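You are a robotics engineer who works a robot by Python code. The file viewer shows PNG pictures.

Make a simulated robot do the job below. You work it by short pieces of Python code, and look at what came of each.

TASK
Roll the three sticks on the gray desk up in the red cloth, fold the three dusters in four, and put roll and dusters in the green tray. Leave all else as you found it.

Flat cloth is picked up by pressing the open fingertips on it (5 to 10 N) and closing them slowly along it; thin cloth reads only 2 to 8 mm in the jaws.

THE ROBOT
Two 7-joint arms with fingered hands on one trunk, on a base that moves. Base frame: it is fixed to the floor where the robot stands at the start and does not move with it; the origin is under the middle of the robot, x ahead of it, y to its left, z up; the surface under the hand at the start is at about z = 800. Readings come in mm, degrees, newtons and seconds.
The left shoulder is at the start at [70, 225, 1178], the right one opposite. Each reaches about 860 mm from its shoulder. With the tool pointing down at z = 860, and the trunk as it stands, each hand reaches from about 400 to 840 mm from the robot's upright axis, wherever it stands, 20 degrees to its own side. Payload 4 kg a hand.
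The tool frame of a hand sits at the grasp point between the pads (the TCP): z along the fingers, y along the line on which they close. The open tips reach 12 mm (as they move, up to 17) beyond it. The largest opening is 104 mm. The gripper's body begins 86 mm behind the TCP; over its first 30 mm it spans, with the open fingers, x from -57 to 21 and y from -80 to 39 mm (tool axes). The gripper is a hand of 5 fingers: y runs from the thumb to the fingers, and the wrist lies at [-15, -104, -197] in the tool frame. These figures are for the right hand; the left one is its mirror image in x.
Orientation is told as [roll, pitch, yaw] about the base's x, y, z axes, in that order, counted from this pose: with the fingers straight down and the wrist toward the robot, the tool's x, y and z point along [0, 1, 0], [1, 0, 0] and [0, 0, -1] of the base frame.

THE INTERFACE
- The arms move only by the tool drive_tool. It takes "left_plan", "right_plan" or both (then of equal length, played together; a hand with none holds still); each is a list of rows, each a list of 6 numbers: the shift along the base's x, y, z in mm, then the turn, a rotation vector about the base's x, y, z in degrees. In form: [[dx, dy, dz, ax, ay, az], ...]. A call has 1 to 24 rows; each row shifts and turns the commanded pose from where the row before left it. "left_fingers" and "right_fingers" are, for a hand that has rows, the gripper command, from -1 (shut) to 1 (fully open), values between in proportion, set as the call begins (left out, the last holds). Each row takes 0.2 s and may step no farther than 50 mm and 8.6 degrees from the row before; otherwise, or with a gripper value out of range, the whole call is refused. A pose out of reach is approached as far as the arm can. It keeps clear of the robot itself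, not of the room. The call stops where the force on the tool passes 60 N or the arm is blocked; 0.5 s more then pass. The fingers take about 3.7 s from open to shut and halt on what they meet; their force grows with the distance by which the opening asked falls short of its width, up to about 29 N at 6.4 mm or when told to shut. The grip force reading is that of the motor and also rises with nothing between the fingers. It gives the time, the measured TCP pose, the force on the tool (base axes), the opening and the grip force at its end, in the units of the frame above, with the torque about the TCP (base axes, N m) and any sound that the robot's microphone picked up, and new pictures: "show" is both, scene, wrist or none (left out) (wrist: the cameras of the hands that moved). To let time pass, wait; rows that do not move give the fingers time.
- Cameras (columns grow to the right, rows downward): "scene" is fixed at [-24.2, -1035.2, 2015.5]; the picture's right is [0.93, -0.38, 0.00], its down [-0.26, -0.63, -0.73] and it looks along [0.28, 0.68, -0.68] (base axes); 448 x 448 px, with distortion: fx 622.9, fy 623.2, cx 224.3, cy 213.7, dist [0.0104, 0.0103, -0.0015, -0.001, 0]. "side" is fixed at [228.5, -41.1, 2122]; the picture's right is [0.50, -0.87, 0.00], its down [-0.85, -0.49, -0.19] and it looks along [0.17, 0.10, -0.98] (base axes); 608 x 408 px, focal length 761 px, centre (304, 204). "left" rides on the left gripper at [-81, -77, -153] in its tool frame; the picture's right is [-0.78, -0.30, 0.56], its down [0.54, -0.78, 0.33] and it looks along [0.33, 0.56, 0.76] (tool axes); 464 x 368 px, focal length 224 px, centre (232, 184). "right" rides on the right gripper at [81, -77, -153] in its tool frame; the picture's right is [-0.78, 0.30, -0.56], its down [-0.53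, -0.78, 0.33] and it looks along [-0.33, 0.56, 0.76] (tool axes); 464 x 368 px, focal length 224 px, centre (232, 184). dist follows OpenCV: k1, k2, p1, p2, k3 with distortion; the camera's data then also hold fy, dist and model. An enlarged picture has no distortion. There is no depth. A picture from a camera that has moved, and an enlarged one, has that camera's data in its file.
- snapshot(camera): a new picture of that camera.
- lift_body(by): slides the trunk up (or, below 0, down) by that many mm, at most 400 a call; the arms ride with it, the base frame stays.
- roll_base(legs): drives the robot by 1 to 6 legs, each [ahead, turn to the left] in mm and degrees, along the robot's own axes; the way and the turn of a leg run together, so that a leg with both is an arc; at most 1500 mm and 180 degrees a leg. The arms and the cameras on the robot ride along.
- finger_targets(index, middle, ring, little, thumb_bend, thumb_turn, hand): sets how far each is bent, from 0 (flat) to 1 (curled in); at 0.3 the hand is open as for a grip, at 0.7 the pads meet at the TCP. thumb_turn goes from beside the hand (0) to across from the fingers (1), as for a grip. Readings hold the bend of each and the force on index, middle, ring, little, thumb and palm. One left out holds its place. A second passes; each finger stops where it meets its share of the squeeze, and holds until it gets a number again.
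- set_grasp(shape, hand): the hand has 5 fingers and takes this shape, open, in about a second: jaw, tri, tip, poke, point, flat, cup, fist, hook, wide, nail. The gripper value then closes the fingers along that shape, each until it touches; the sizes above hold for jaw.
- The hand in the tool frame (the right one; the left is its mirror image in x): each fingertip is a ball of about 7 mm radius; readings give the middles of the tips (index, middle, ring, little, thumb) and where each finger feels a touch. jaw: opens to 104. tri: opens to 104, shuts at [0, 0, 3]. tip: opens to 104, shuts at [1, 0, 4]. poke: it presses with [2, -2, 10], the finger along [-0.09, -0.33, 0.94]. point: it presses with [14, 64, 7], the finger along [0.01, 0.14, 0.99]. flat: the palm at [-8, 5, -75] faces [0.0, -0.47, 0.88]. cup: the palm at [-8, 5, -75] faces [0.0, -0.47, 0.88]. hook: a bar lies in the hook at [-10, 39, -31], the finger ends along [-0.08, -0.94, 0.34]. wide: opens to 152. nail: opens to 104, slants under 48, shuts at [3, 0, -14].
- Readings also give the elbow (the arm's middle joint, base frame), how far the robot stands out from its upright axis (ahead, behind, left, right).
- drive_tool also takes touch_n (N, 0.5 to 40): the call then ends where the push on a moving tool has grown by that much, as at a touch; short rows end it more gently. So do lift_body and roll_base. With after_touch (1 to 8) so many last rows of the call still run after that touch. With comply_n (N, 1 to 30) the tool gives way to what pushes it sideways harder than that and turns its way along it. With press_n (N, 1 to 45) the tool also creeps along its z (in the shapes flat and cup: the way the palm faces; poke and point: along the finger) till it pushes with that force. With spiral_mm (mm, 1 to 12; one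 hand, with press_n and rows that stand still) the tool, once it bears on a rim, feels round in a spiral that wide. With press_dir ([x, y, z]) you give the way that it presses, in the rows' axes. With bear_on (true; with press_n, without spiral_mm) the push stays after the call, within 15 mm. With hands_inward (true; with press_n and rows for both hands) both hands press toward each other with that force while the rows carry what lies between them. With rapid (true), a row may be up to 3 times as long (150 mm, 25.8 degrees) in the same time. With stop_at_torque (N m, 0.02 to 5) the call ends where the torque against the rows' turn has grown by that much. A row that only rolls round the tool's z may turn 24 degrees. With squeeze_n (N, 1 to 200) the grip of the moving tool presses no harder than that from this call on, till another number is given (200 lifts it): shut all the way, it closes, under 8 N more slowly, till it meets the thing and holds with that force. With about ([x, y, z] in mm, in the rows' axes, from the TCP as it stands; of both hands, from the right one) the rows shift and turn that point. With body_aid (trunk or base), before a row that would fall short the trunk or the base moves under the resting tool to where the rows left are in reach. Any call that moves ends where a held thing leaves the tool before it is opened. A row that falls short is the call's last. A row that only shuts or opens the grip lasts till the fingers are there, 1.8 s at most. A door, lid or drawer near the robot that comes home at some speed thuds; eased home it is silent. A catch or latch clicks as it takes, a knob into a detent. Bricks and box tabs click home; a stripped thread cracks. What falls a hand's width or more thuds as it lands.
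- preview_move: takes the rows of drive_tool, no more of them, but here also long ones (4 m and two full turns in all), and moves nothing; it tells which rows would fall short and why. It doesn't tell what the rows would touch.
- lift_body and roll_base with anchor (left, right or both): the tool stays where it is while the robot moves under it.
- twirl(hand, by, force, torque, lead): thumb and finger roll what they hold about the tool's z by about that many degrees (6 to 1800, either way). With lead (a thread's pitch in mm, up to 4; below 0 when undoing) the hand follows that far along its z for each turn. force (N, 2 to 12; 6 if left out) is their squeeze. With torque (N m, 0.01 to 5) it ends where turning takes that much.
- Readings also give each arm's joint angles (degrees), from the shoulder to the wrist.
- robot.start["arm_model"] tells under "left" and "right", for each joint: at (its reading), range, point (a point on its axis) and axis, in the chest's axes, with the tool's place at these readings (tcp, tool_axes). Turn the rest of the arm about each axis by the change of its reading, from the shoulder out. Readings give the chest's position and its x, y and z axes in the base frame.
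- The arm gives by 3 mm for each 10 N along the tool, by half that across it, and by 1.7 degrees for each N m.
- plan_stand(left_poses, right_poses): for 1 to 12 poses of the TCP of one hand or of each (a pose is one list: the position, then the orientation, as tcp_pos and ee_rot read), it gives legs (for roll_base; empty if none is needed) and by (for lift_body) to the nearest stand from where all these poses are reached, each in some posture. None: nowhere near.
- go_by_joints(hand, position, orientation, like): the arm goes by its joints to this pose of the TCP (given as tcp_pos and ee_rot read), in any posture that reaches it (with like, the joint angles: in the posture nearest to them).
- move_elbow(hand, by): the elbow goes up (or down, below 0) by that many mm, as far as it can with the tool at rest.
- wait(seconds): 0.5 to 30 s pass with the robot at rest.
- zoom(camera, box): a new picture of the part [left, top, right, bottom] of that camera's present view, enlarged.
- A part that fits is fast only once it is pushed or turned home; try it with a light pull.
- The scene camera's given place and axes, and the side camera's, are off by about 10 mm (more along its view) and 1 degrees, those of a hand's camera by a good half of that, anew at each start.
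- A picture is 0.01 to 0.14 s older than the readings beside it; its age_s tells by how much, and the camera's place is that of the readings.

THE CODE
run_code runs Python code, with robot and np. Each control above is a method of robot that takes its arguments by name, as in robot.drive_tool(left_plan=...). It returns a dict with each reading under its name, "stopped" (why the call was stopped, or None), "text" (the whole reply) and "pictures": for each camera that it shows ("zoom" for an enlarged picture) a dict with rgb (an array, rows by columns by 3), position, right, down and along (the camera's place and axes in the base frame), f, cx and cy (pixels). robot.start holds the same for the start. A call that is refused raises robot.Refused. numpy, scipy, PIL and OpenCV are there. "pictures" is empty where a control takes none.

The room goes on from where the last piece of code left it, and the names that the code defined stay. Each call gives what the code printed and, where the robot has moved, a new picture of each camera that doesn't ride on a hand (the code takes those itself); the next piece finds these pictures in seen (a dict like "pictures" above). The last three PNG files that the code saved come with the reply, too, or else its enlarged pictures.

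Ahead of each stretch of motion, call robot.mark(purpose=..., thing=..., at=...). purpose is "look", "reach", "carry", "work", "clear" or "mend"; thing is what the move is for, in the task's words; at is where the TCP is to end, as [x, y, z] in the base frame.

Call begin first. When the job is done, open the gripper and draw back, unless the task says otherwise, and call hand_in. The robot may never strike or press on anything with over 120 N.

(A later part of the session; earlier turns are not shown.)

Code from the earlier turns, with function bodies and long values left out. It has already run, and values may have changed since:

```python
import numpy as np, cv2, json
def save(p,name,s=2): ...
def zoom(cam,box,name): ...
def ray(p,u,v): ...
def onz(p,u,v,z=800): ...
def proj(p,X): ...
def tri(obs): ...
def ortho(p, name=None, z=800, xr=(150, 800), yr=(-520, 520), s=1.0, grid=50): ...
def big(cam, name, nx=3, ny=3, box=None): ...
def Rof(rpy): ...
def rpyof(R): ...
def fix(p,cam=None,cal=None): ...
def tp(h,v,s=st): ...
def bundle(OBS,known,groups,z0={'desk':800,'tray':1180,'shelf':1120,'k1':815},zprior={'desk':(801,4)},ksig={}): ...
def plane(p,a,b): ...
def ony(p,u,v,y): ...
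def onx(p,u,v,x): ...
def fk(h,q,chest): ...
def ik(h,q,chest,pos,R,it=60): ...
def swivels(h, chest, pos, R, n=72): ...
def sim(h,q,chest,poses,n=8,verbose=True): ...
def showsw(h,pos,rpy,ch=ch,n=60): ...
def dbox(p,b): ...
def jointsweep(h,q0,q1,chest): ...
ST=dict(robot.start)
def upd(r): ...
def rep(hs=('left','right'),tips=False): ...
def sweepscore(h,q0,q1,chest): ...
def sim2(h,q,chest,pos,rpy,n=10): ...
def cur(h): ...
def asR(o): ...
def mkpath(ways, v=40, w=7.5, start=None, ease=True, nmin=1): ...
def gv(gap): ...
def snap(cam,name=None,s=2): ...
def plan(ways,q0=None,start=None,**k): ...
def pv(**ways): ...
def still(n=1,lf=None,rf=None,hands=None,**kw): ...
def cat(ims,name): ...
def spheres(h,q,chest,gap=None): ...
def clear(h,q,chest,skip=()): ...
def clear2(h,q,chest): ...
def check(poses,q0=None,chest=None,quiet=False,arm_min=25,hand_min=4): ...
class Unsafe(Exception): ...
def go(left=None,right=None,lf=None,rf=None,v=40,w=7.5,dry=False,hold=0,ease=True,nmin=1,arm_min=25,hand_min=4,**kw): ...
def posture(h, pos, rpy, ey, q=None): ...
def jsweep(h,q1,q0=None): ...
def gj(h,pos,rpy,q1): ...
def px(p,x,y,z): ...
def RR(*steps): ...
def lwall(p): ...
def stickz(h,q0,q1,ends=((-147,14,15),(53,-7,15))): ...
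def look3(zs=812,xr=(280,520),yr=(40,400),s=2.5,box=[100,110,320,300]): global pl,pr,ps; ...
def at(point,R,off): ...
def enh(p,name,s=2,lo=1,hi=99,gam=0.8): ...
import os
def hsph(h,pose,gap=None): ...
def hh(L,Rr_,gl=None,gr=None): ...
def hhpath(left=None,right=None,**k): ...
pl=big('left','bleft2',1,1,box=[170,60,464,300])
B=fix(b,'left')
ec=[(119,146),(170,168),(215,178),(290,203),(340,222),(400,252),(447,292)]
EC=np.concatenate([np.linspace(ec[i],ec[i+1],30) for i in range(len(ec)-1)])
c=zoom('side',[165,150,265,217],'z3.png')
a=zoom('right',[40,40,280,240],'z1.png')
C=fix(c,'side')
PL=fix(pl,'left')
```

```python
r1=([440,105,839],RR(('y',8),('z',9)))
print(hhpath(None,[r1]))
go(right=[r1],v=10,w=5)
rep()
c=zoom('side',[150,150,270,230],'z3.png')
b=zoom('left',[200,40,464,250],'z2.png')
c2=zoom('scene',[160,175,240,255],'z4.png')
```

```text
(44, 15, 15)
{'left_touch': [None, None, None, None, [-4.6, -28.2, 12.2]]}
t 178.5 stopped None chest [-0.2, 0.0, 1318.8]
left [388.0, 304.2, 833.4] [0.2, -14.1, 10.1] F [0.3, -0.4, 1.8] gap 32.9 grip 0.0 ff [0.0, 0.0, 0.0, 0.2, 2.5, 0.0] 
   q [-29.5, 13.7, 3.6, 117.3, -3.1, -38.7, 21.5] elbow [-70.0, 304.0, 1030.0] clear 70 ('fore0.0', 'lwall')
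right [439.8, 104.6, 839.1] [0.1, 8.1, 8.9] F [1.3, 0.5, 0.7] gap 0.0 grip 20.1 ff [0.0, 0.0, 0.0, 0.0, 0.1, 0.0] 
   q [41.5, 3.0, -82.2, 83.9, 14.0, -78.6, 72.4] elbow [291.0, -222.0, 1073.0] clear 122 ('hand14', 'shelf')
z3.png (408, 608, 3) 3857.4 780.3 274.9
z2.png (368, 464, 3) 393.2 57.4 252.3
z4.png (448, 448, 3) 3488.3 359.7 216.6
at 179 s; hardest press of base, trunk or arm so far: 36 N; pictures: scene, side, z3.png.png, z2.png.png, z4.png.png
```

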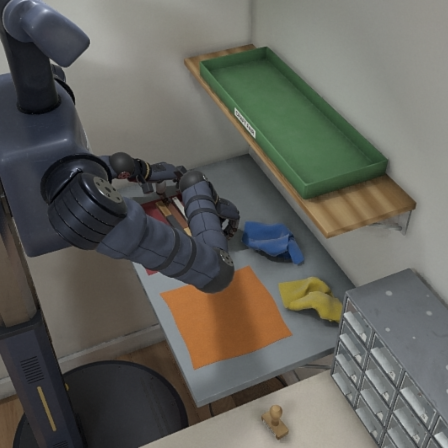

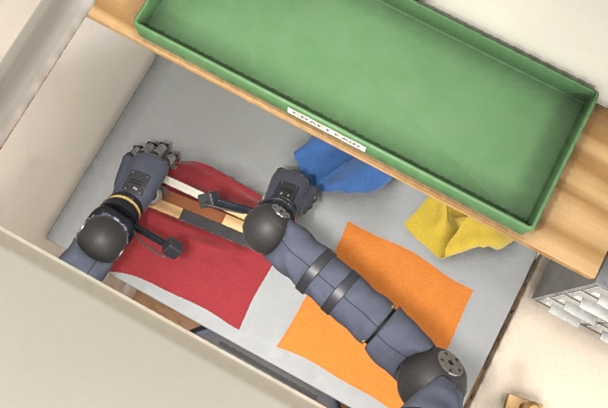

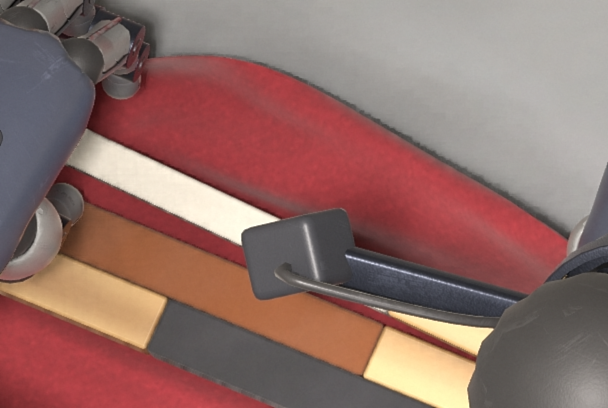

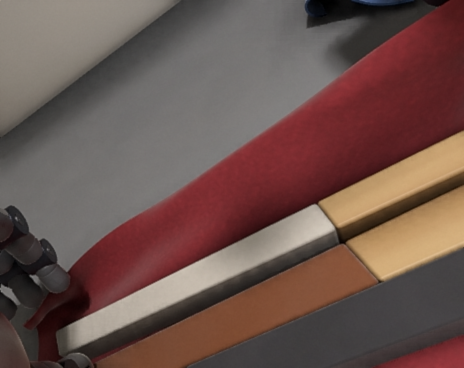

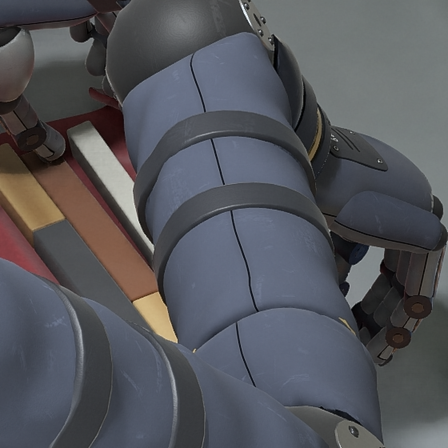

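```python
r1=([442,105,830],RR(('y',-4),('z',20)))
print(hhpath(None,[r1]))
for yaw,pit in [(9,-4),(9,0),(0,-2),(20,0),(35,0)]:
    print(yaw,pit,hh(cur('left'),([442,105,830],RR(('y',pit),('z',yaw)))), hh(cur('left'),([442,105,830],RR(('y',pit),('x',12),('z',yaw)))))
```

```text
(4, 15, 15)
9 -4 (3, 15, 15) (30, 15, 15)
9 0 (15, 15, 15) (40, 15, 15)
0 -2 (20, 15, 15) (33, 15, 15)
20 0 (12, 15, 15) (48, 15, 15)
35 0 (26, 15, 15) (66, 15, 15)
at 179 s; hardest press of base, trunk or arm so far: 36 N; pictures: none, as the robot has not moved
```

```python
r1=([443,105,829],RR(('y',-3),('x',9),('z',9)))
print(hhpath(None,[r1]))
go(right=[r1],v=8,w=5)
rep(('right',))
c=zoom('side',[150,150,270,230],'z3.png')
c2=zoom('scene',[195,212,240,257],'z4.png'); enh(c2,'z4e',2); os.remove('z4.png.png')
a=zoom('right',[60,90,290,280],'z1.png')
```

```text
(25, 15, 15)
{'left_touch': [None, None, None, None, [-4.5, -28.1, 11.7]]}
t 180.8 stopped None chest [0.1, -0.1, 1318.9]
right [443.5, 104.9, 828.8] [8.9, -2.6, 8.3] F [0.0, 0.1, 1.4] gap 0.0 grip 20.0 ff [0.0, 0.1, 0.1, 0.1, 0.1, 0.0] 
   q [36.9, 8.9, -84.3, 88.8, 0.2, -67.5, 83.0] elbow [269.0, -256.0, 1057.0] clear 166 ('hand14', 'shelf')
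z3.png (408, 608, 3) 3857.4 780.3 274.9
z4.png (448, 448, 3) 6194.2 291.3 17.1
z1.png (368, 464, 3) 434.6 342.4 182.1
at 181 s; hardest press of base, trunk or arm so far: 36 N; pictures: scene, side, z3.png.png, z4e.png, z1.png.png
```

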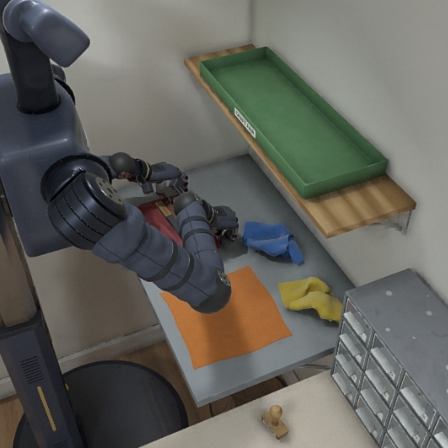

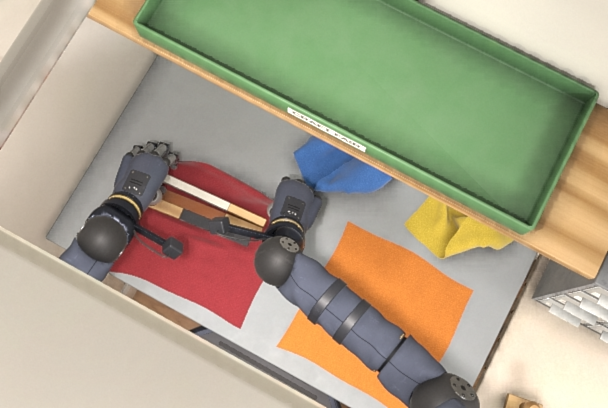

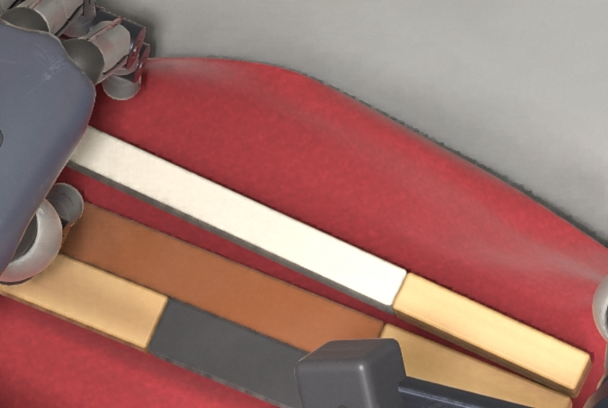

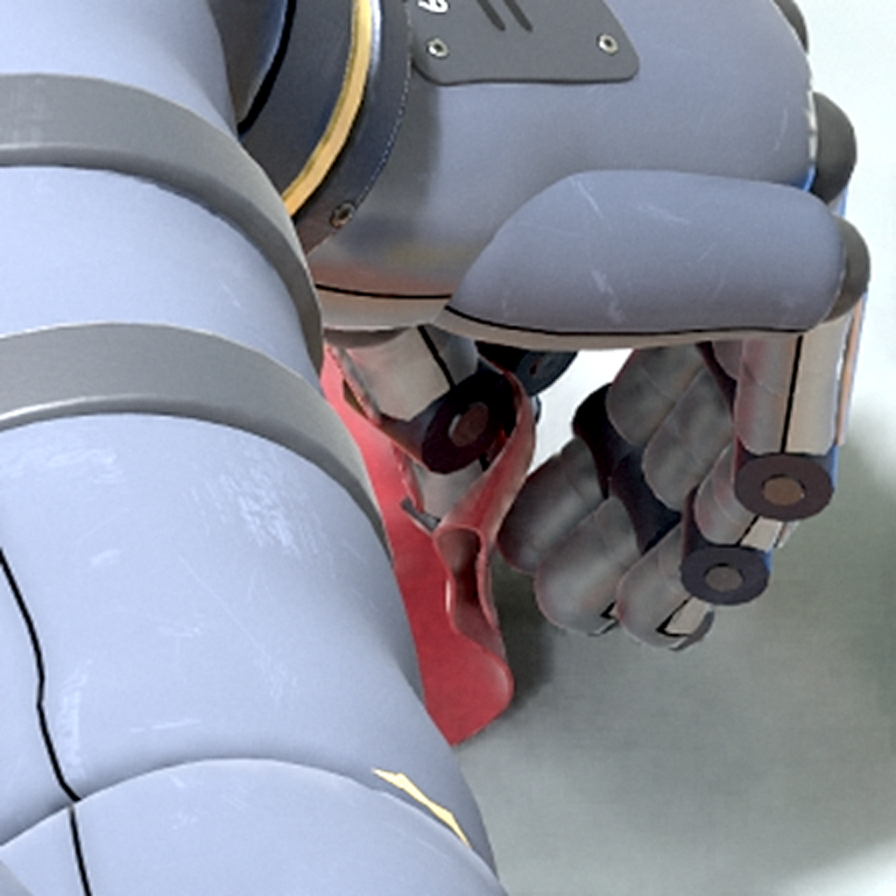

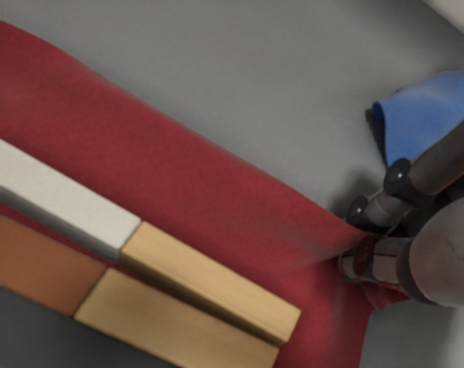

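```python
r1=([424,105,838],RR(('y',1),('x',12),('z',9)))
print(hhpath(None,[r1]))
go(right=[r1],v=10,w=5)
r=still(3,rf=gv(12))
rep(('right',),tips=True)
def prof(box=[190,212,232,254]):
    global c2
    c2=zoom('scene',box,'z4.png'); enh(c2,'z4e',2); os.remove('z4.png.png')
prof()
a=zoom('right',[60,90,290,280],'z1.png')
c=zoom('side',[150,150,270,230],'z3.png')
```

```text
(35, 15, 15)
{'left_touch': [None, None, None, None, [-3.8, -27.9, 12.1]]}
{'left_mean force': [-0.11, -0.47, 1.3], 'left_touch': [None, None, None, None, [-3.0, -27.4, 12.0]], 'right_mean force': [1.36, -0.94, 1.2], 'hardest press of base, trunk or arm so far': '36 N', 'stops so far': 1}
t 183.8 stopped None chest [-0.0, 0.0, 1318.8]
right [424.6, 104.6, 837.8] [12.0, 0.6, 9.3] F [1.3, -0.9, 1.2] gap 9.8 grip 0.1 ff [0.1, 0.0, 0.0, 0.0, 0.0, 0.1] 
   q [36.2, 11.1, -83.0, 93.3, 4.2, -67.5, 81.9] elbow [266.0, -269.0, 1056.0] clear 162 ('hand14', 'shelf')
   tips [[6.1, 13.0, 3.8], [-11.0, 13.5, 4.5], [-28.1, 14.7, 0.0], [-43.1, 15.1, -12.4], [0.2, -14.2, 2.7]] bend [0.66, 0.66, 0.65, 0.65, 0.66, 1.0]
z4.png (448, 448, 3) 6654.4 366.1 17.9
z1.png (368, 464, 3) 434.6 342.4 182.1
z3.png (408, 608, 3) 3857.4 780.3 274.9
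at 184 s; hardest press of base, trunk or arm so far: 36 N; pictures: scene, side, z4e.png, z1.png.png, z3.png.png
```

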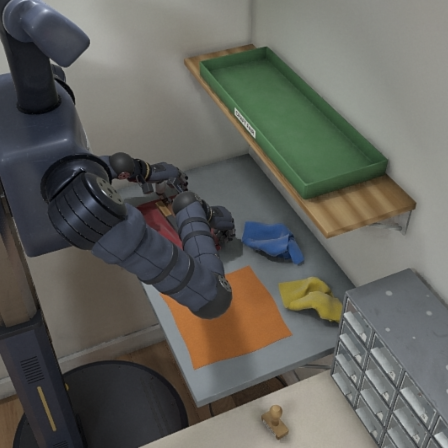

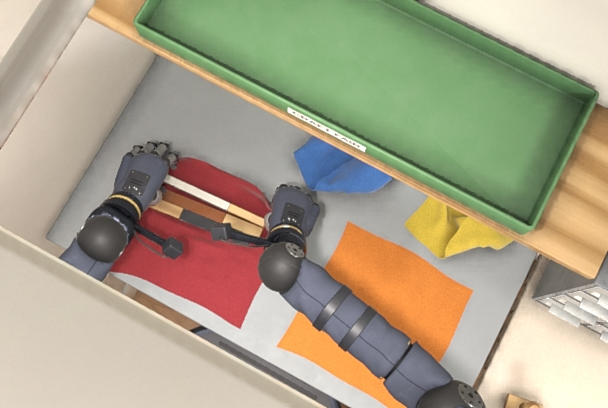

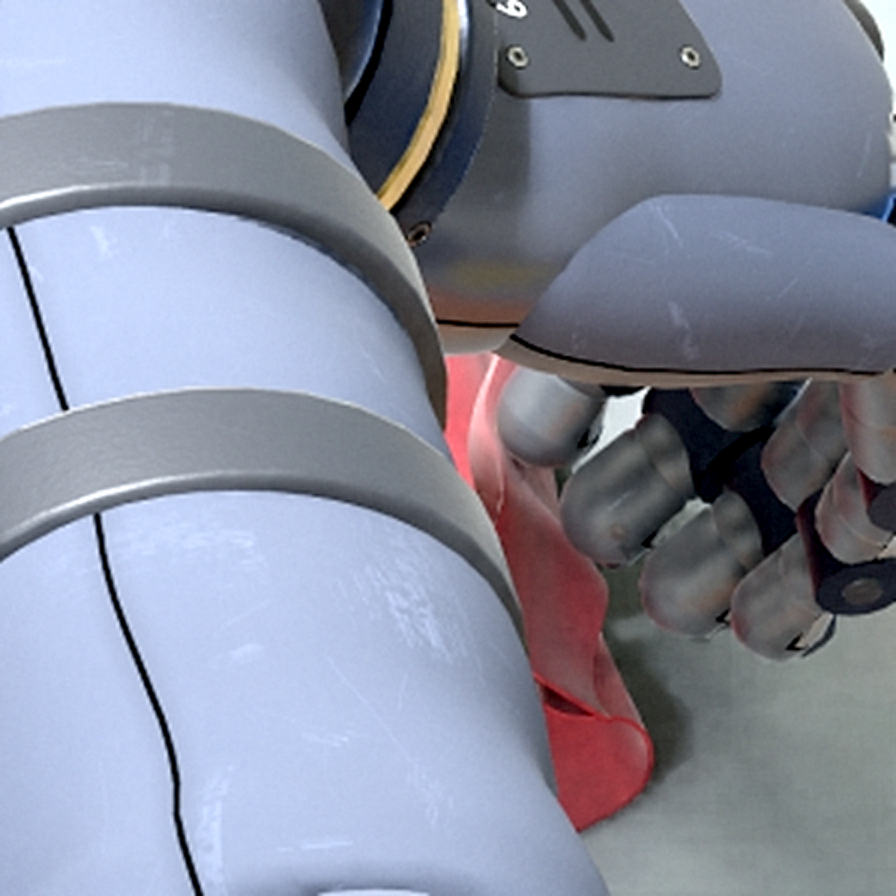

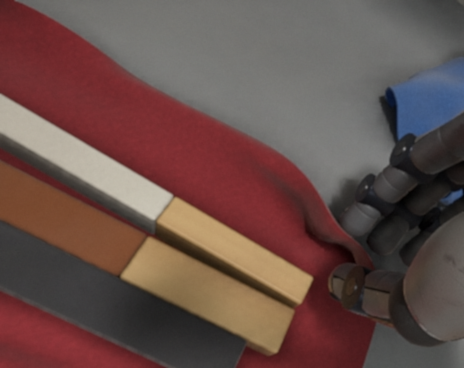

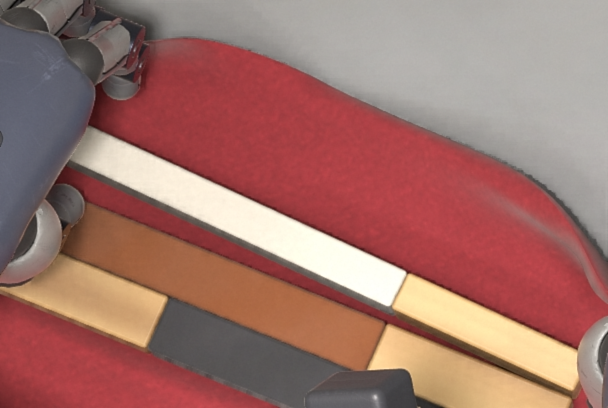

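```python
a=zoom('right',[170,160,300,270],'z1.png'); enh(a,'z1e',2); os.remove('z1.png.png')
b=zoom('left',[330,30,464,160],'z2.png'); enh(b,'z2e',2); os.remove('z2.png.png')
ps=big('side',None,2,2,box=[100,110,320,340]); ortho(fix(ps),'o1.png',z=808,xr=(200,520),yr=(40,400),s=2.5)
```

```text
z1.png (368, 464, 3) 750.7 222.0 80.3
z2.png (368, 464, 3) 635.2 -192.7 435.9
at 184 s; hardest press of base, trunk or arm so far: 36 N; pictures: z1e.png, z2e.png, o1.png
```

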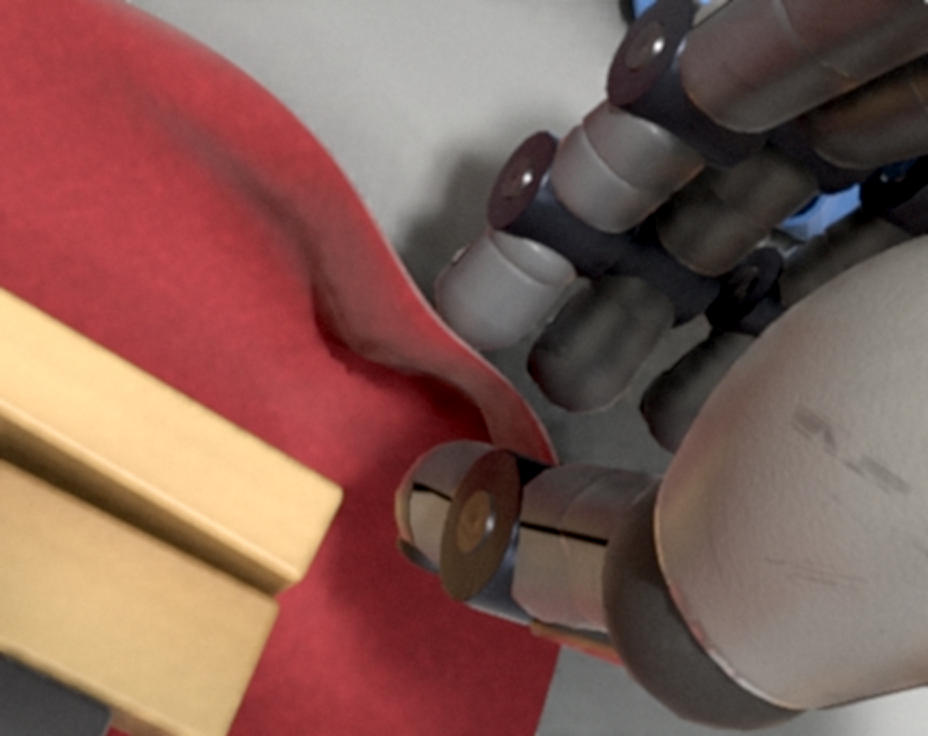

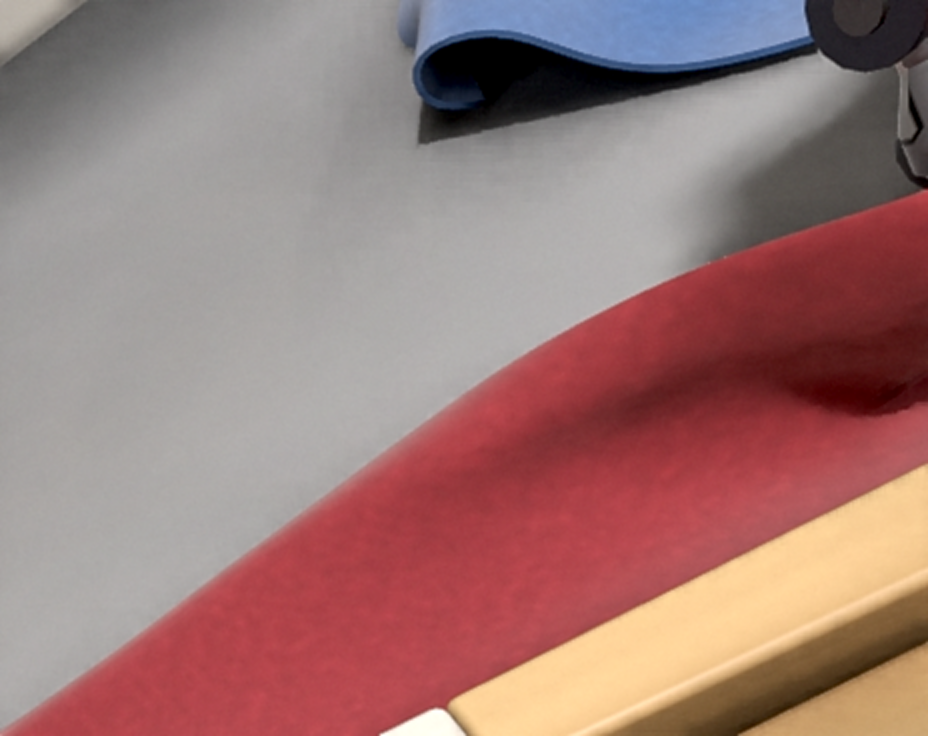

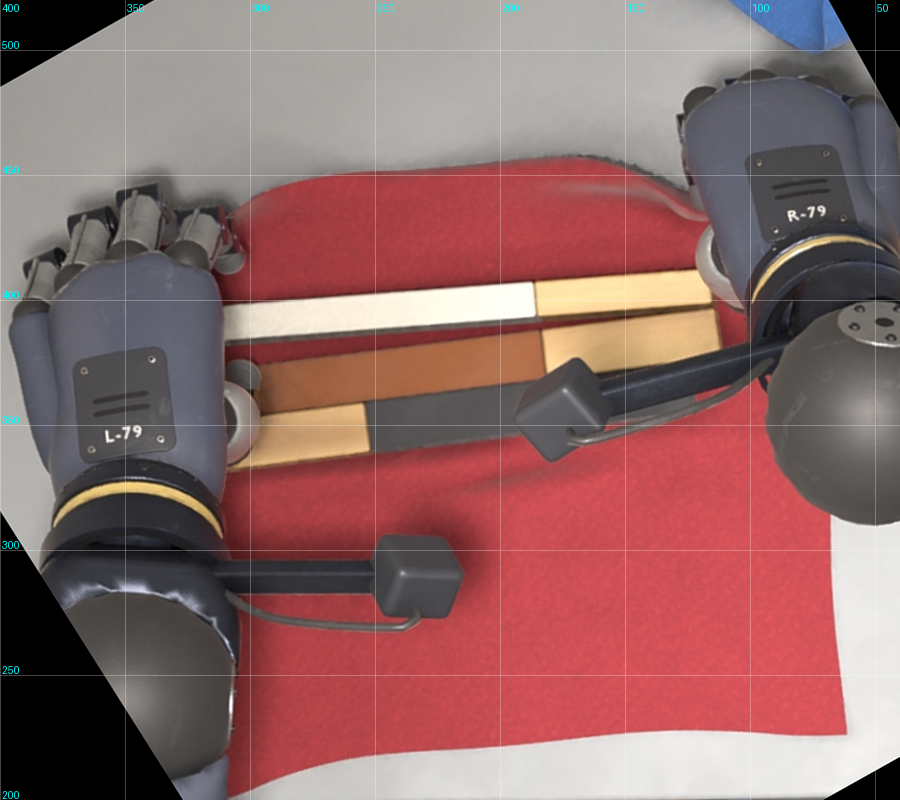

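```python
Rr=RR(('y',0),('x',6),('z',20))
W=[([412,100,845],RR(('y',0),('x',12),('z',20))),([378,92,834],RR(('y',0),('x',12),('z',30))),([372,92,816],RR(('y',0),('x',6),('z',35)))]
print(hhpath(None,W), hh(cur('left'),([334,90,812],W[-1][1])))
for yaw in (35,45,55): print(yaw,hh(cur('left'),([334,90,812],RR(('x',6),('z',yaw)))),hh(cur('left'),([372,90,812],RR(('x',6),('z',yaw)))))
```

```text
(39, 15, 15) (59, 15, 15)
35 (59, 15, 15) (45, 15, 15)
45 (76, 15, 15) (63, 15, 15)
55 (92, 15, 15) (82, 15, 15)
at 184 s; hardest press of base, trunk or arm so far: 36 N; pictures: none, as the robot has not moved
```

```python
Rr=RR(('y',1),('x',3),('z',38))
W=[([410,100,848],RR(('y',0),('x',12),('z',22))),([378,90,834],RR(('y',0),('x',7),('z',35))),([374,89,815],Rr)]
print(hhpath(None,W))
go(right=W,v=22,w=7)
r=still(3,hands=['right'],press_n=4); rep(('right',))
r=upd(robot.drive_tool(right_plan=[[-5,0,0,0,0,0]]+[[-7,-0.3,0,0,0,0]]*4+[[-5,0,0,0,0,0]],press_n=4))
rep()
ps=big('side',None,2,2,box=[100,110,320,340]); ortho(fix(ps),'o1.png',z=808,xr=(180,500),yr=(40,400),s=2.5)
b=zoom('left',[200,40,464,250],'z2.png')
```

```text
(38, 15, 15)
{'left_touch': [None, None, None, None, [-4.8, -27.8, 13.0]]}
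{'left_mean force': [0.33, -0.6, 0.39], 'left_touch': [None, None, None, None, [-4.7, -27.8, 11.8]], 'right_mean force': [1.7, 0.64, 2.03], 'hardest press of base, trunk or arm so far': '36 N', 'stops so far': 1}
t 186.7 stopped None chest [-0.1, 0.0, 1319.9]
right [373.9, 89.0, 813.7] [2.8, 1.3, 38.1] F [1.7, 0.6, 2.0] gap 10.8 grip 0.0 ff [0.0, 0.0, 0.0, 0.0, 0.0, 0.0] 
   q [42.2, 15.6, -94.9, 96.9, 11.5, -57.5, 61.9] elbow [286.0, -294.0, 1079.0] clear 157 ('fore0.0', 'shelf')
t 188.4 stopped None chest [-0.0, -0.1, 1319.9]
left [388.0, 304.1, 832.9] [0.2, -14.1, 10.1] F [0.7, -0.4, 0.9] gap 34.4 grip 0.0 ff [0.1, 0.0, 0.0, 0.0, 1.7, 0.0] 
   q [-29.5, 13.6, 3.5, 117.0, -3.2, -38.5, 21.5] elbow [-70.0, 304.0, 1031.0] clear 70 ('fore0.0', 'lwall')
right [336.3, 88.2, 812.5] [2.7, 1.2, 38.1] F [3.7, 0.8, 3.2] gap 11.4 grip 0.1 ff [0.0, 0.0, 0.0, 0.1, 0.0, 0.0] 
   q [38.3, 16.3, -95.8, 101.5, 6.2, -61.5, 64.2] elbow [268.0, -299.0, 1066.0] clear 179 ('fore0.0', 'shelf')
z2.png (368, 464, 3) 393.2 57.4 252.3
at 188 s; hardest press of base, trunk or arm so far: 36 N; pictures: scene, side, o1.png, z2.png.png
```

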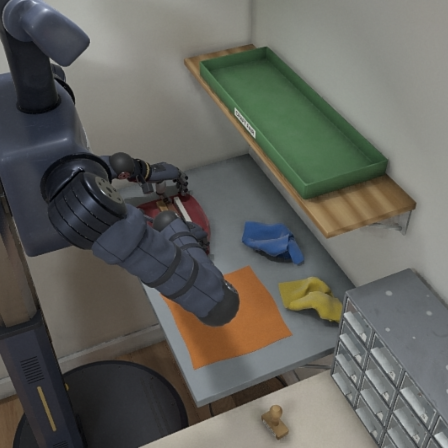

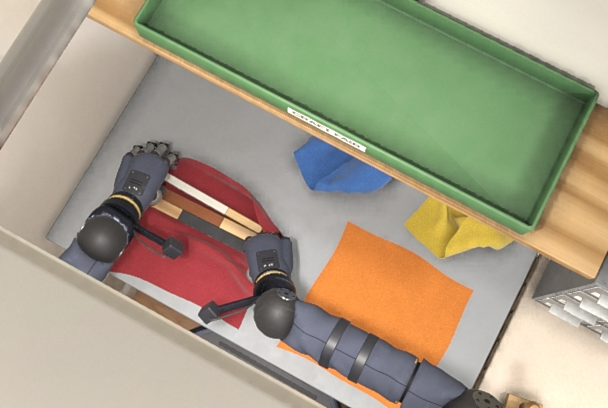

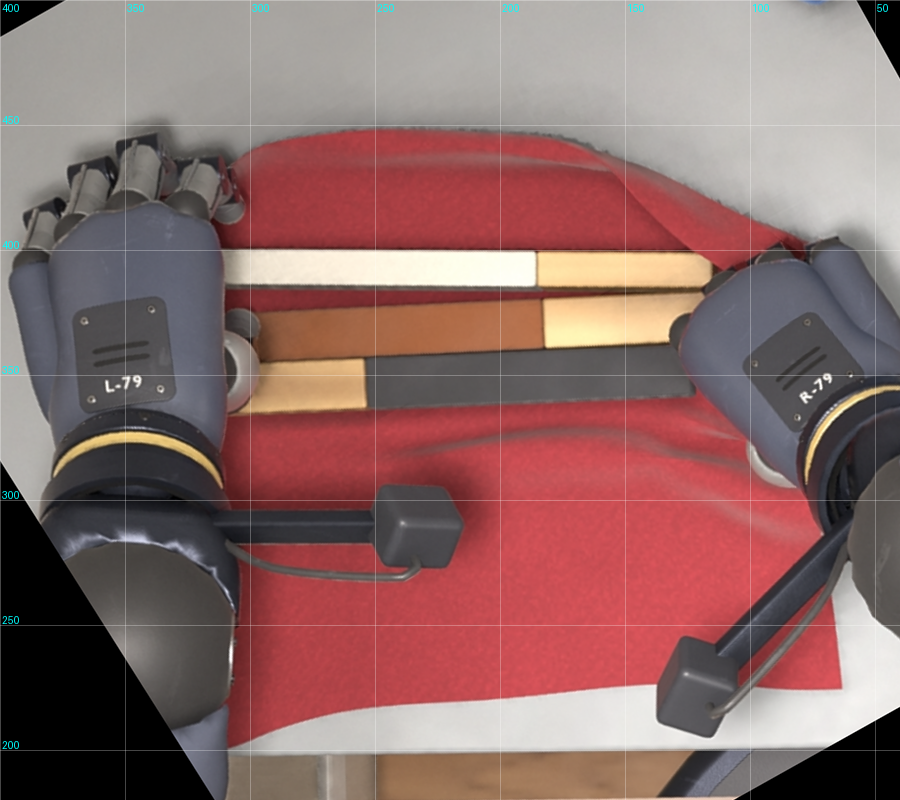

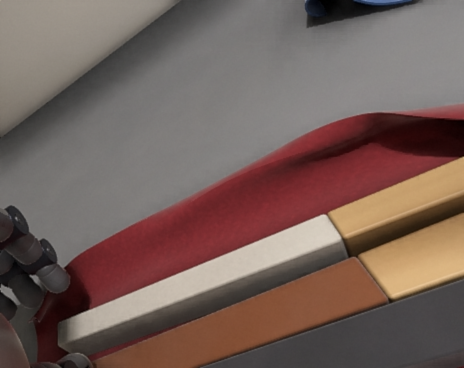

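```python
c2=zoom('scene',[172,182,222,232],'z4.png'); enh(c2,'z4e',2); os.remove('z4.png.png')
c=zoom('side',[165,145,285,240],'z3.png'); enh(c,'z3e',2,gam=1.0); os.remove('z3.png.png')
```

```text
z4.png (448, 448, 3) 5579.0 468.3 283.8
z3.png (408, 608, 3) 3269.7 643.3 253.4
at 188 s; hardest press of base, trunk or arm so far: 36 N; pictures: z4e.png, z3e.png
```

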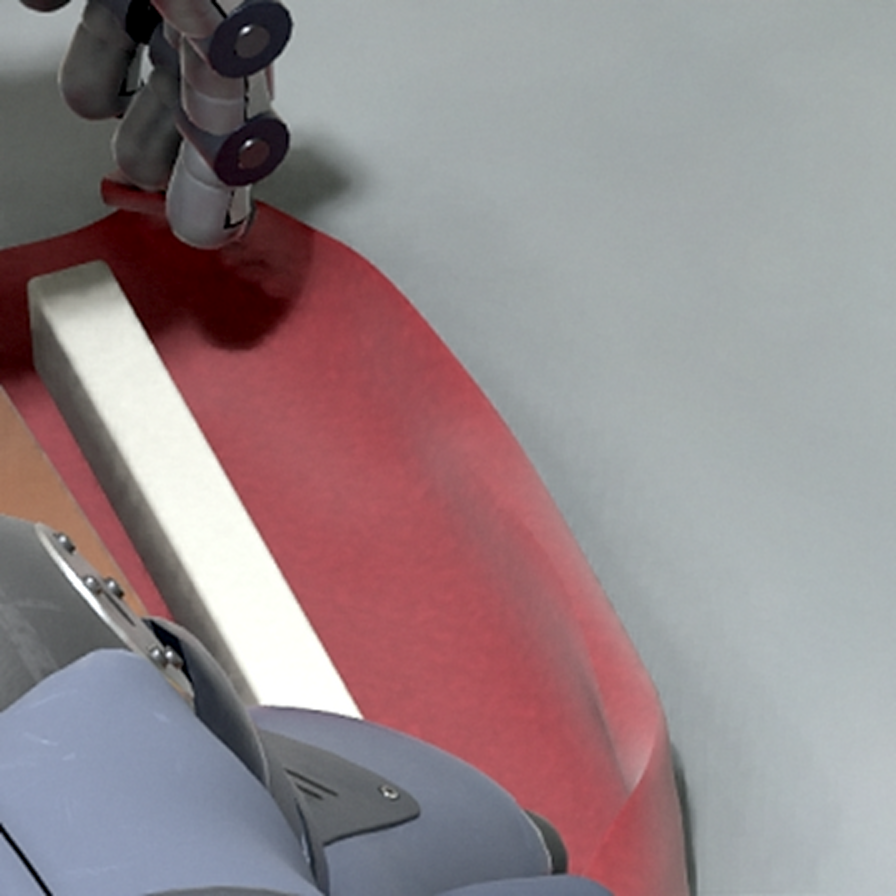

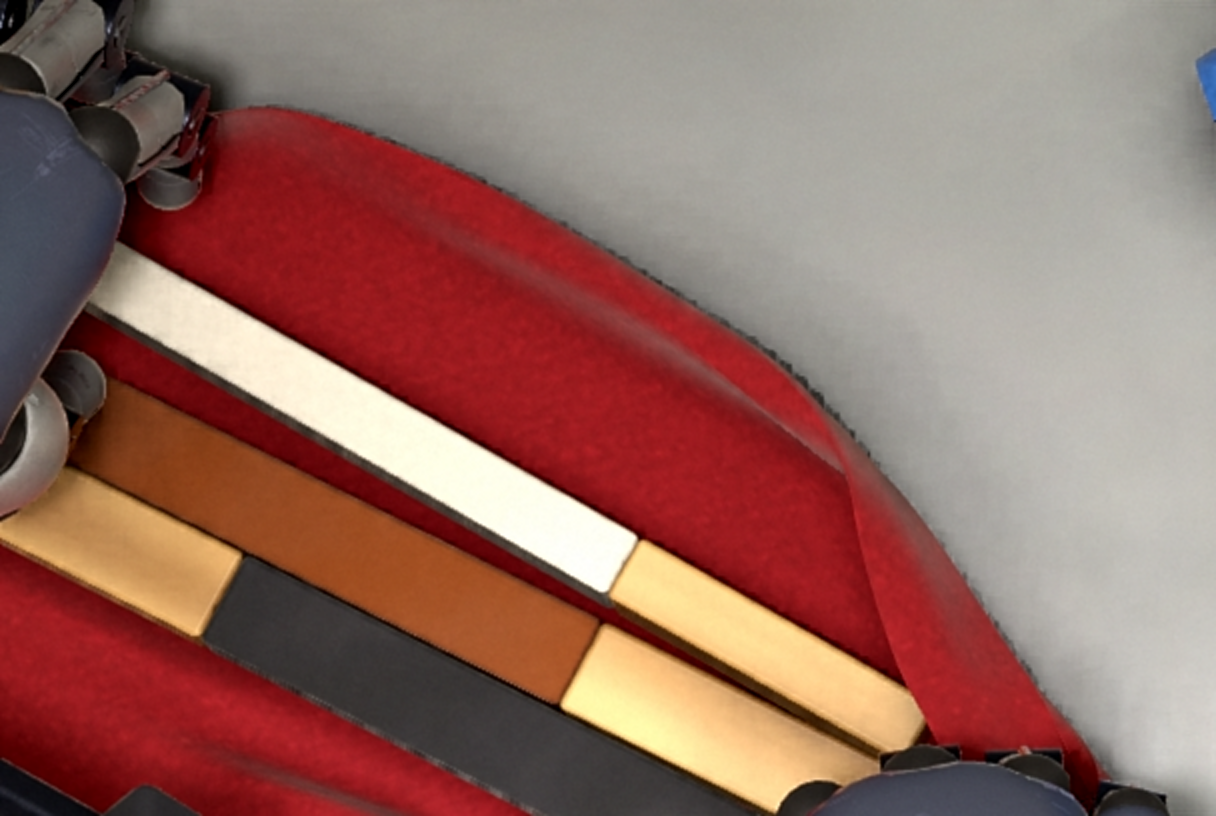

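```python
r=upd(robot.drive_tool(right_plan=[[5,0,0,0,0,0]]+[[7,0.3,0,0,0,0]]*3+[[4,0,0,0,0,0]],press_n=4))
Rl=RR(('y',-4),('z',8))
L=[([386,300,852],RR(('y',-12),('z',10))),([376,260,866],RR(('y',-7),('z',8))),([372,220,862],Rl)]
Rw=[([366,87,835],RR(('y',1),('x',3),('z',38))),([356,40,872],RR(('x',3),('z',38))),([350,5,885],RR(('z',38)))]
print(hhpath(L,Rw))
robot.mark(purpose='reach',thing='the three sticks',at=[372,218,815])
go(left=L,right=Rw,v=30)
rep()
ps=big('side',None,2,2,box=[100,110,320,340]); ortho(fix(ps),'o1.png',z=812,xr=(170,490),yr=(40,400),s=2.5)
pr=big('right','bright2',1,1,box=[0,20,340,300]); save(pr,'bright2.png',2)
pl=big('left','bleft2',1,1,box=[130,60,464,340]); save(pl,'bleft2.png',2)
```

```text
(45, 15, 15)
t 192.0 stopped None chest [0.1, 0.3, 1319.7]
left [373.0, 219.8, 861.7] [-0.2, -4.2, 7.9] F [0.2, 1.3, -0.5] gap 32.5 grip 0.0 ff [0.0, 0.0, 0.0, 0.0, 0.1, 0.0] 
   q [-24.8, 11.5, -8.1, 126.2, -8.7, -61.5, 24.2] elbow [-48.0, 288.0, 1017.0] clear 86 ('fore0.0', 'lwall')
right [352.2, 5.3, 884.2] [0.4, -0.1, 38.0] F [0.6, 0.9, 0.5] gap 10.5 grip 0.0 ff [0.0, 0.0, 0.0, 0.0, 0.1, 0.0] 
   q [44.4, 31.7, -93.3, 120.6, 10.9, -66.2, 61.0] elbow [273.0, -381.0, 1111.0] clear 163 ('fore0.2', 'shelf')
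at 192 s; hardest press of base, trunk or arm so far: 36 N; pictures: scene, side, o1.png, bright2.png, bleft2.png
```

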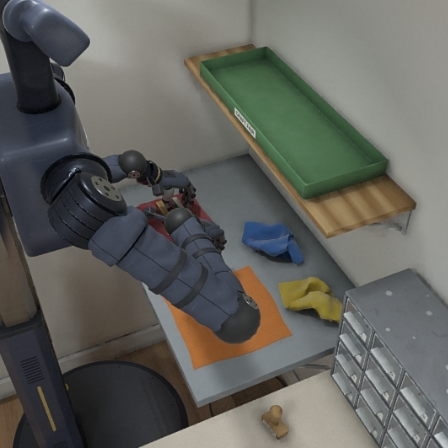

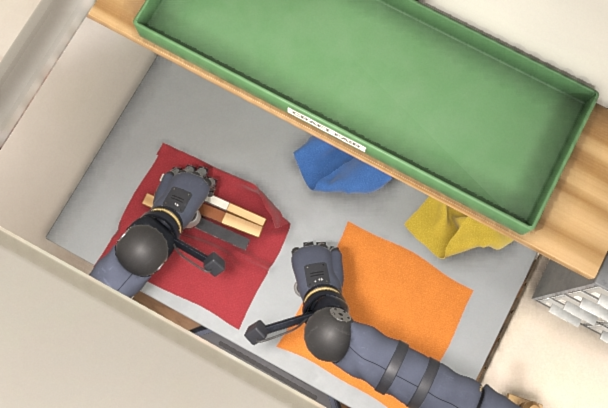

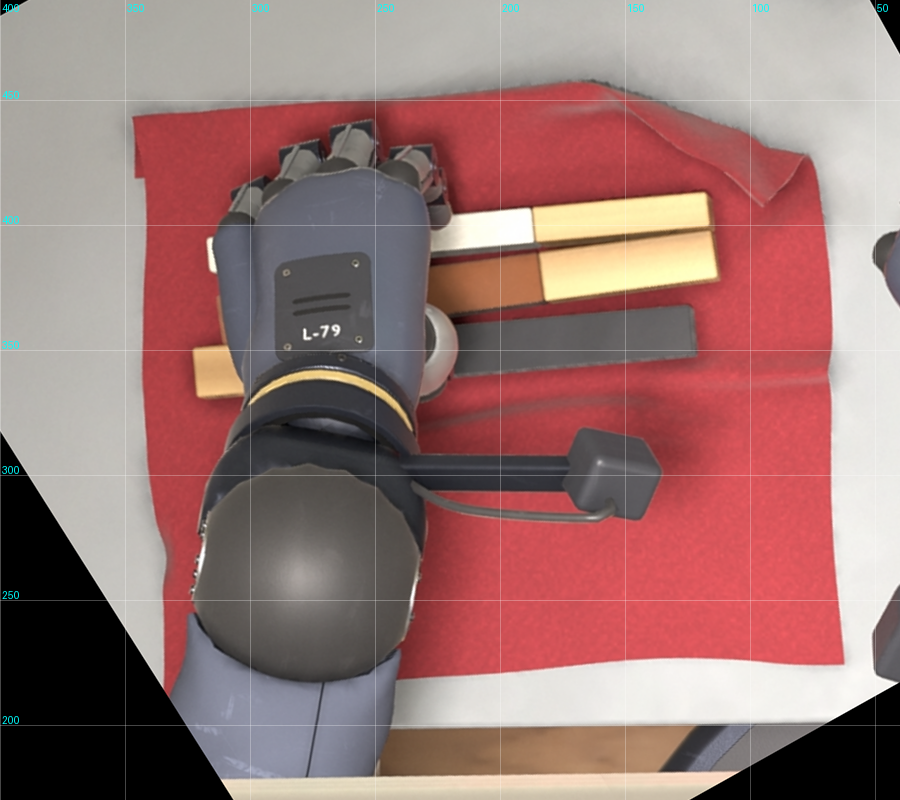

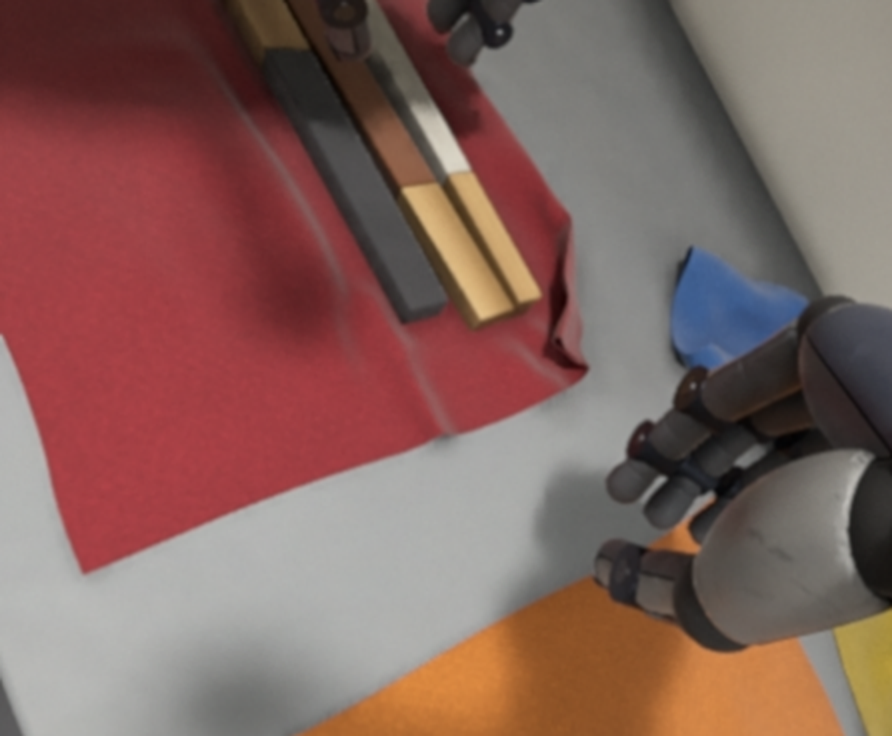

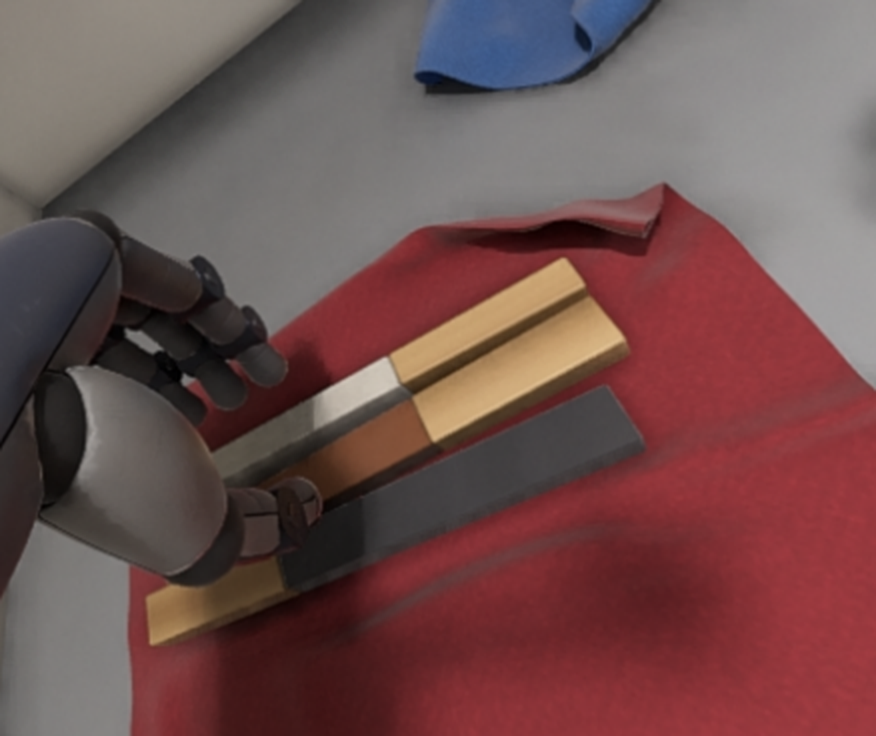

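```python
Rl=RR(('y',-2),('z',5))
still(0+1,lf=gv(78)) if False else None
go(left=[([371,226,852],Rl),([370.5,228,842],Rl)],lf=gv(78),v=4,hold=2)
rep(('left',),tips=True)
b=zoom('left',[190,130,400,300],'z2.png')
```

```text
{'left_mean force': [0.18, -0.47, -0.16], 'right_mean force': [0.63, 0.77, 0.48]}
t 193.9 stopped None chest [0.1, -0.0, 1319.7]
left [370.4, 228.6, 841.6] [0.0, -1.9, 5.3] F [0.2, -0.5, -0.1] gap 78.6 grip 0.0 ff [0.1, 0.1, 0.0, 0.0, 0.0, 0.0] 
   q [-24.2, 14.5, -7.4, 122.9, -3.9, -60.0, 22.3] elbow [-43.0, 305.0, 1020.0] clear 69 ('fore0.0', 'lwall')
   tips [[-6.4, 46.2, 4.6], [10.3, 46.1, 4.4], [28.1, 47.2, 0.1], [42.4, 48.0, -14.2], [0.2, -47.2, 3.3]] bend [0.4, 0.4, 0.4, 0.41, 0.39, 0.99]
z2.png (368, 464, 3) 485.7 95.6 116.9
at 194 s; hardest press of base, trunk or arm so far: 36 N; pictures: scene, side, z2.png.png
```

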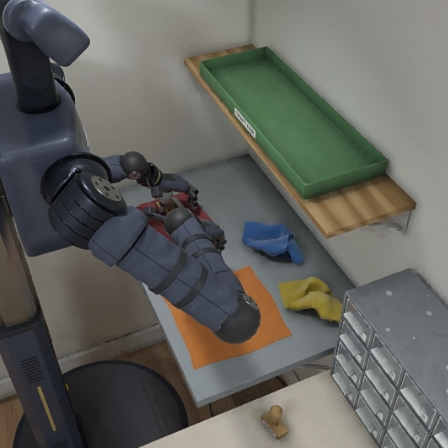

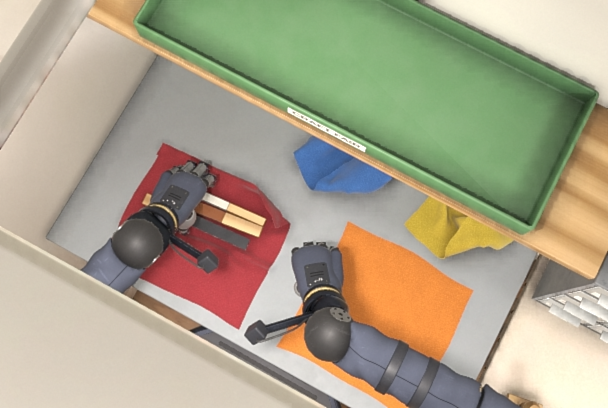

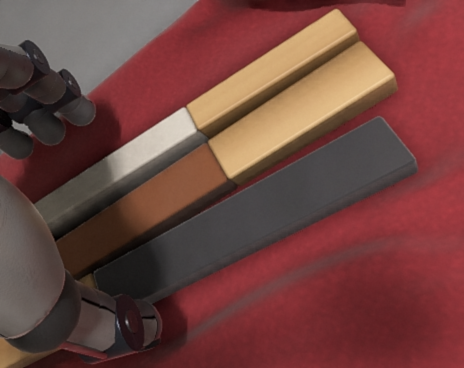

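```python
Rl=RR(('y',-1),('z',5))
go(left=[([370.5,228.3,815.6],Rl)],v=12)
r=still(6,lf=-1,squeeze_n=14)
rep(('left',),tips=True); print(ST['left_touch'])
b=zoom('left',[190,130,400,300],'z2.png')
pr=big('right','bright2',1,1,box=[0,20,300,250]); save(pr,'bright2.png',2)
```

```text
{'left_mean force': [0.49, 0.04, -0.28], 'left_touch': [[-5.3, 24.9, 3.9], [10.7, 23.7, 3.6], [27.2, 21.9, -0.1], None, [-0.4, -30.3, 3.2]], 'right_mean force': [0.62, 0.81, 0.48], 'hardest press of base, trunk or arm so far': '36 N', 'stops so far': 1}
t 201.2 stopped None chest [0.2, 0.1, 1319.7]
left [370.5, 228.2, 815.4] [-0.2, -1.2, 4.8] F [0.5, 0.1, -0.4] gap 45.6 grip 13.9 ff [8.1, 5.0, 1.9, 0.0, 14.9, 0.0] 
   q [-23.9, 14.4, -7.9, 118.1, -3.6, -56.0, 22.2] elbow [-42.0, 304.0, 1019.0] clear 70 ('fore0.0', 'lwall')
   tips [[-6.1, 29.2, 3.8], [11.3, 28.2, 4.4], [27.7, 28.2, -0.7], [42.7, 24.0, -12.1], [-1.5, -35.1, 2.8]] bend [0.53, 0.54, 0.55, 0.59, 0.52, 1.0]
[[-5.3, 24.9, 3.9], [10.7, 23.7, 3.6], [27.2, 21.9, -0.1], None, [-0.4, -30.3, 3.2]]
z2.png (368, 464, 3) 485.7 95.6 116.9
at 203 s; hardest press of base, trunk or arm so far: 36 N; pictures: scene, side, z2.png.png, bright2.png
```

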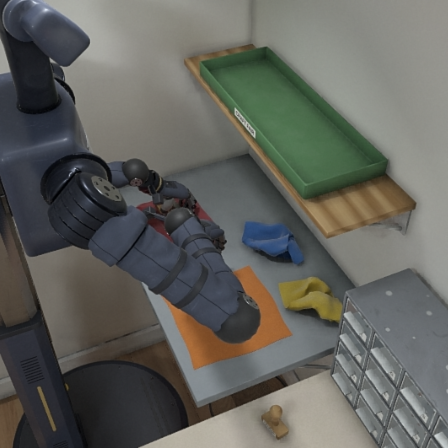

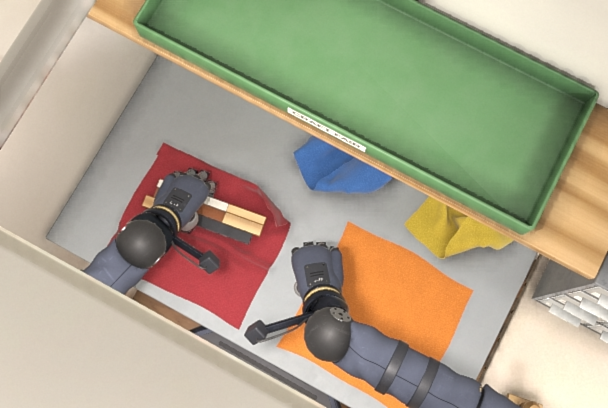

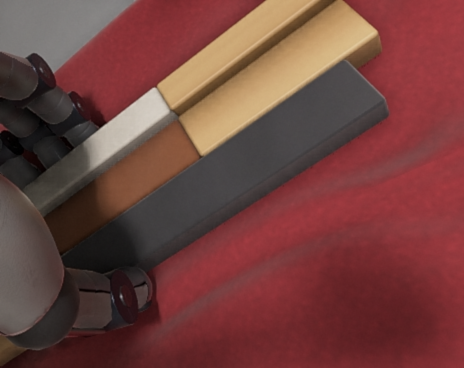

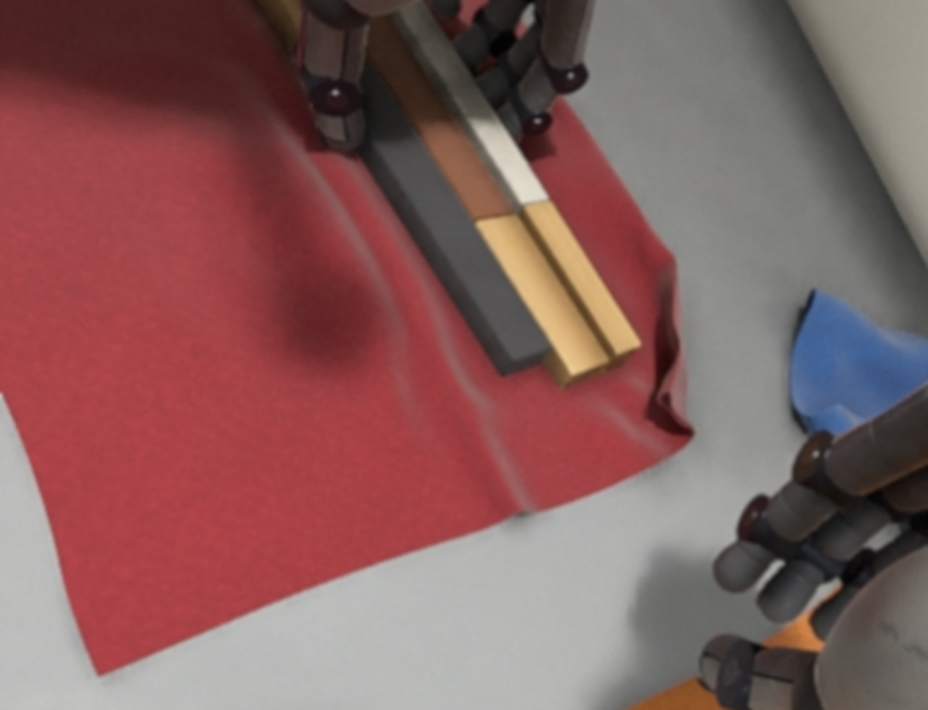

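```python
robot.mark(purpose='carry',thing='the three sticks',at=[329,217,815])
go(left=[([368,228,826],Rl)],v=6)
rep(('left',))
ps=big('side',None,2,2,box=[100,110,320,340]); ortho(fix(ps),'o1.png',z=823,xr=(170,490),yr=(40,400),s=2.5)
pr=big('right','bright2',1,1,box=[0,20,300,250]); save(pr,'bright2.png',2)
c2=zoom('scene',[130,175,200,245],'z4.png')
```

```text
{'left_touch': [[-6.1, 25.2, 4.1], [11.1, 22.7, 3.9], [27.6, 22.2, 0.2], None, [-0.8, -29.9, 3.0]]}
t 205.2 stopped None chest [0.2, 0.1, 1319.7]
left [368.0, 228.1, 825.7] [0.5, -1.0, 4.8] F [0.9, 0.4, -2.4] gap 45.6 grip 13.8 ff [8.0, 5.0, 2.0, 0.1, 14.9, 0.0] 
   q [-24.1, 14.3, -7.9, 120.3, -4.1, -58.4, 22.0] elbow [-43.0, 304.0, 1019.0] clear 71 ('fore0.0', 'lwall')
z4.png (448, 448, 3) 3987.8 603.2 247.3
at 211 s; hardest press of base, trunk or arm so far: 36 N; pictures: scene, side, o1.png, bright2.png, z4.png.png
```

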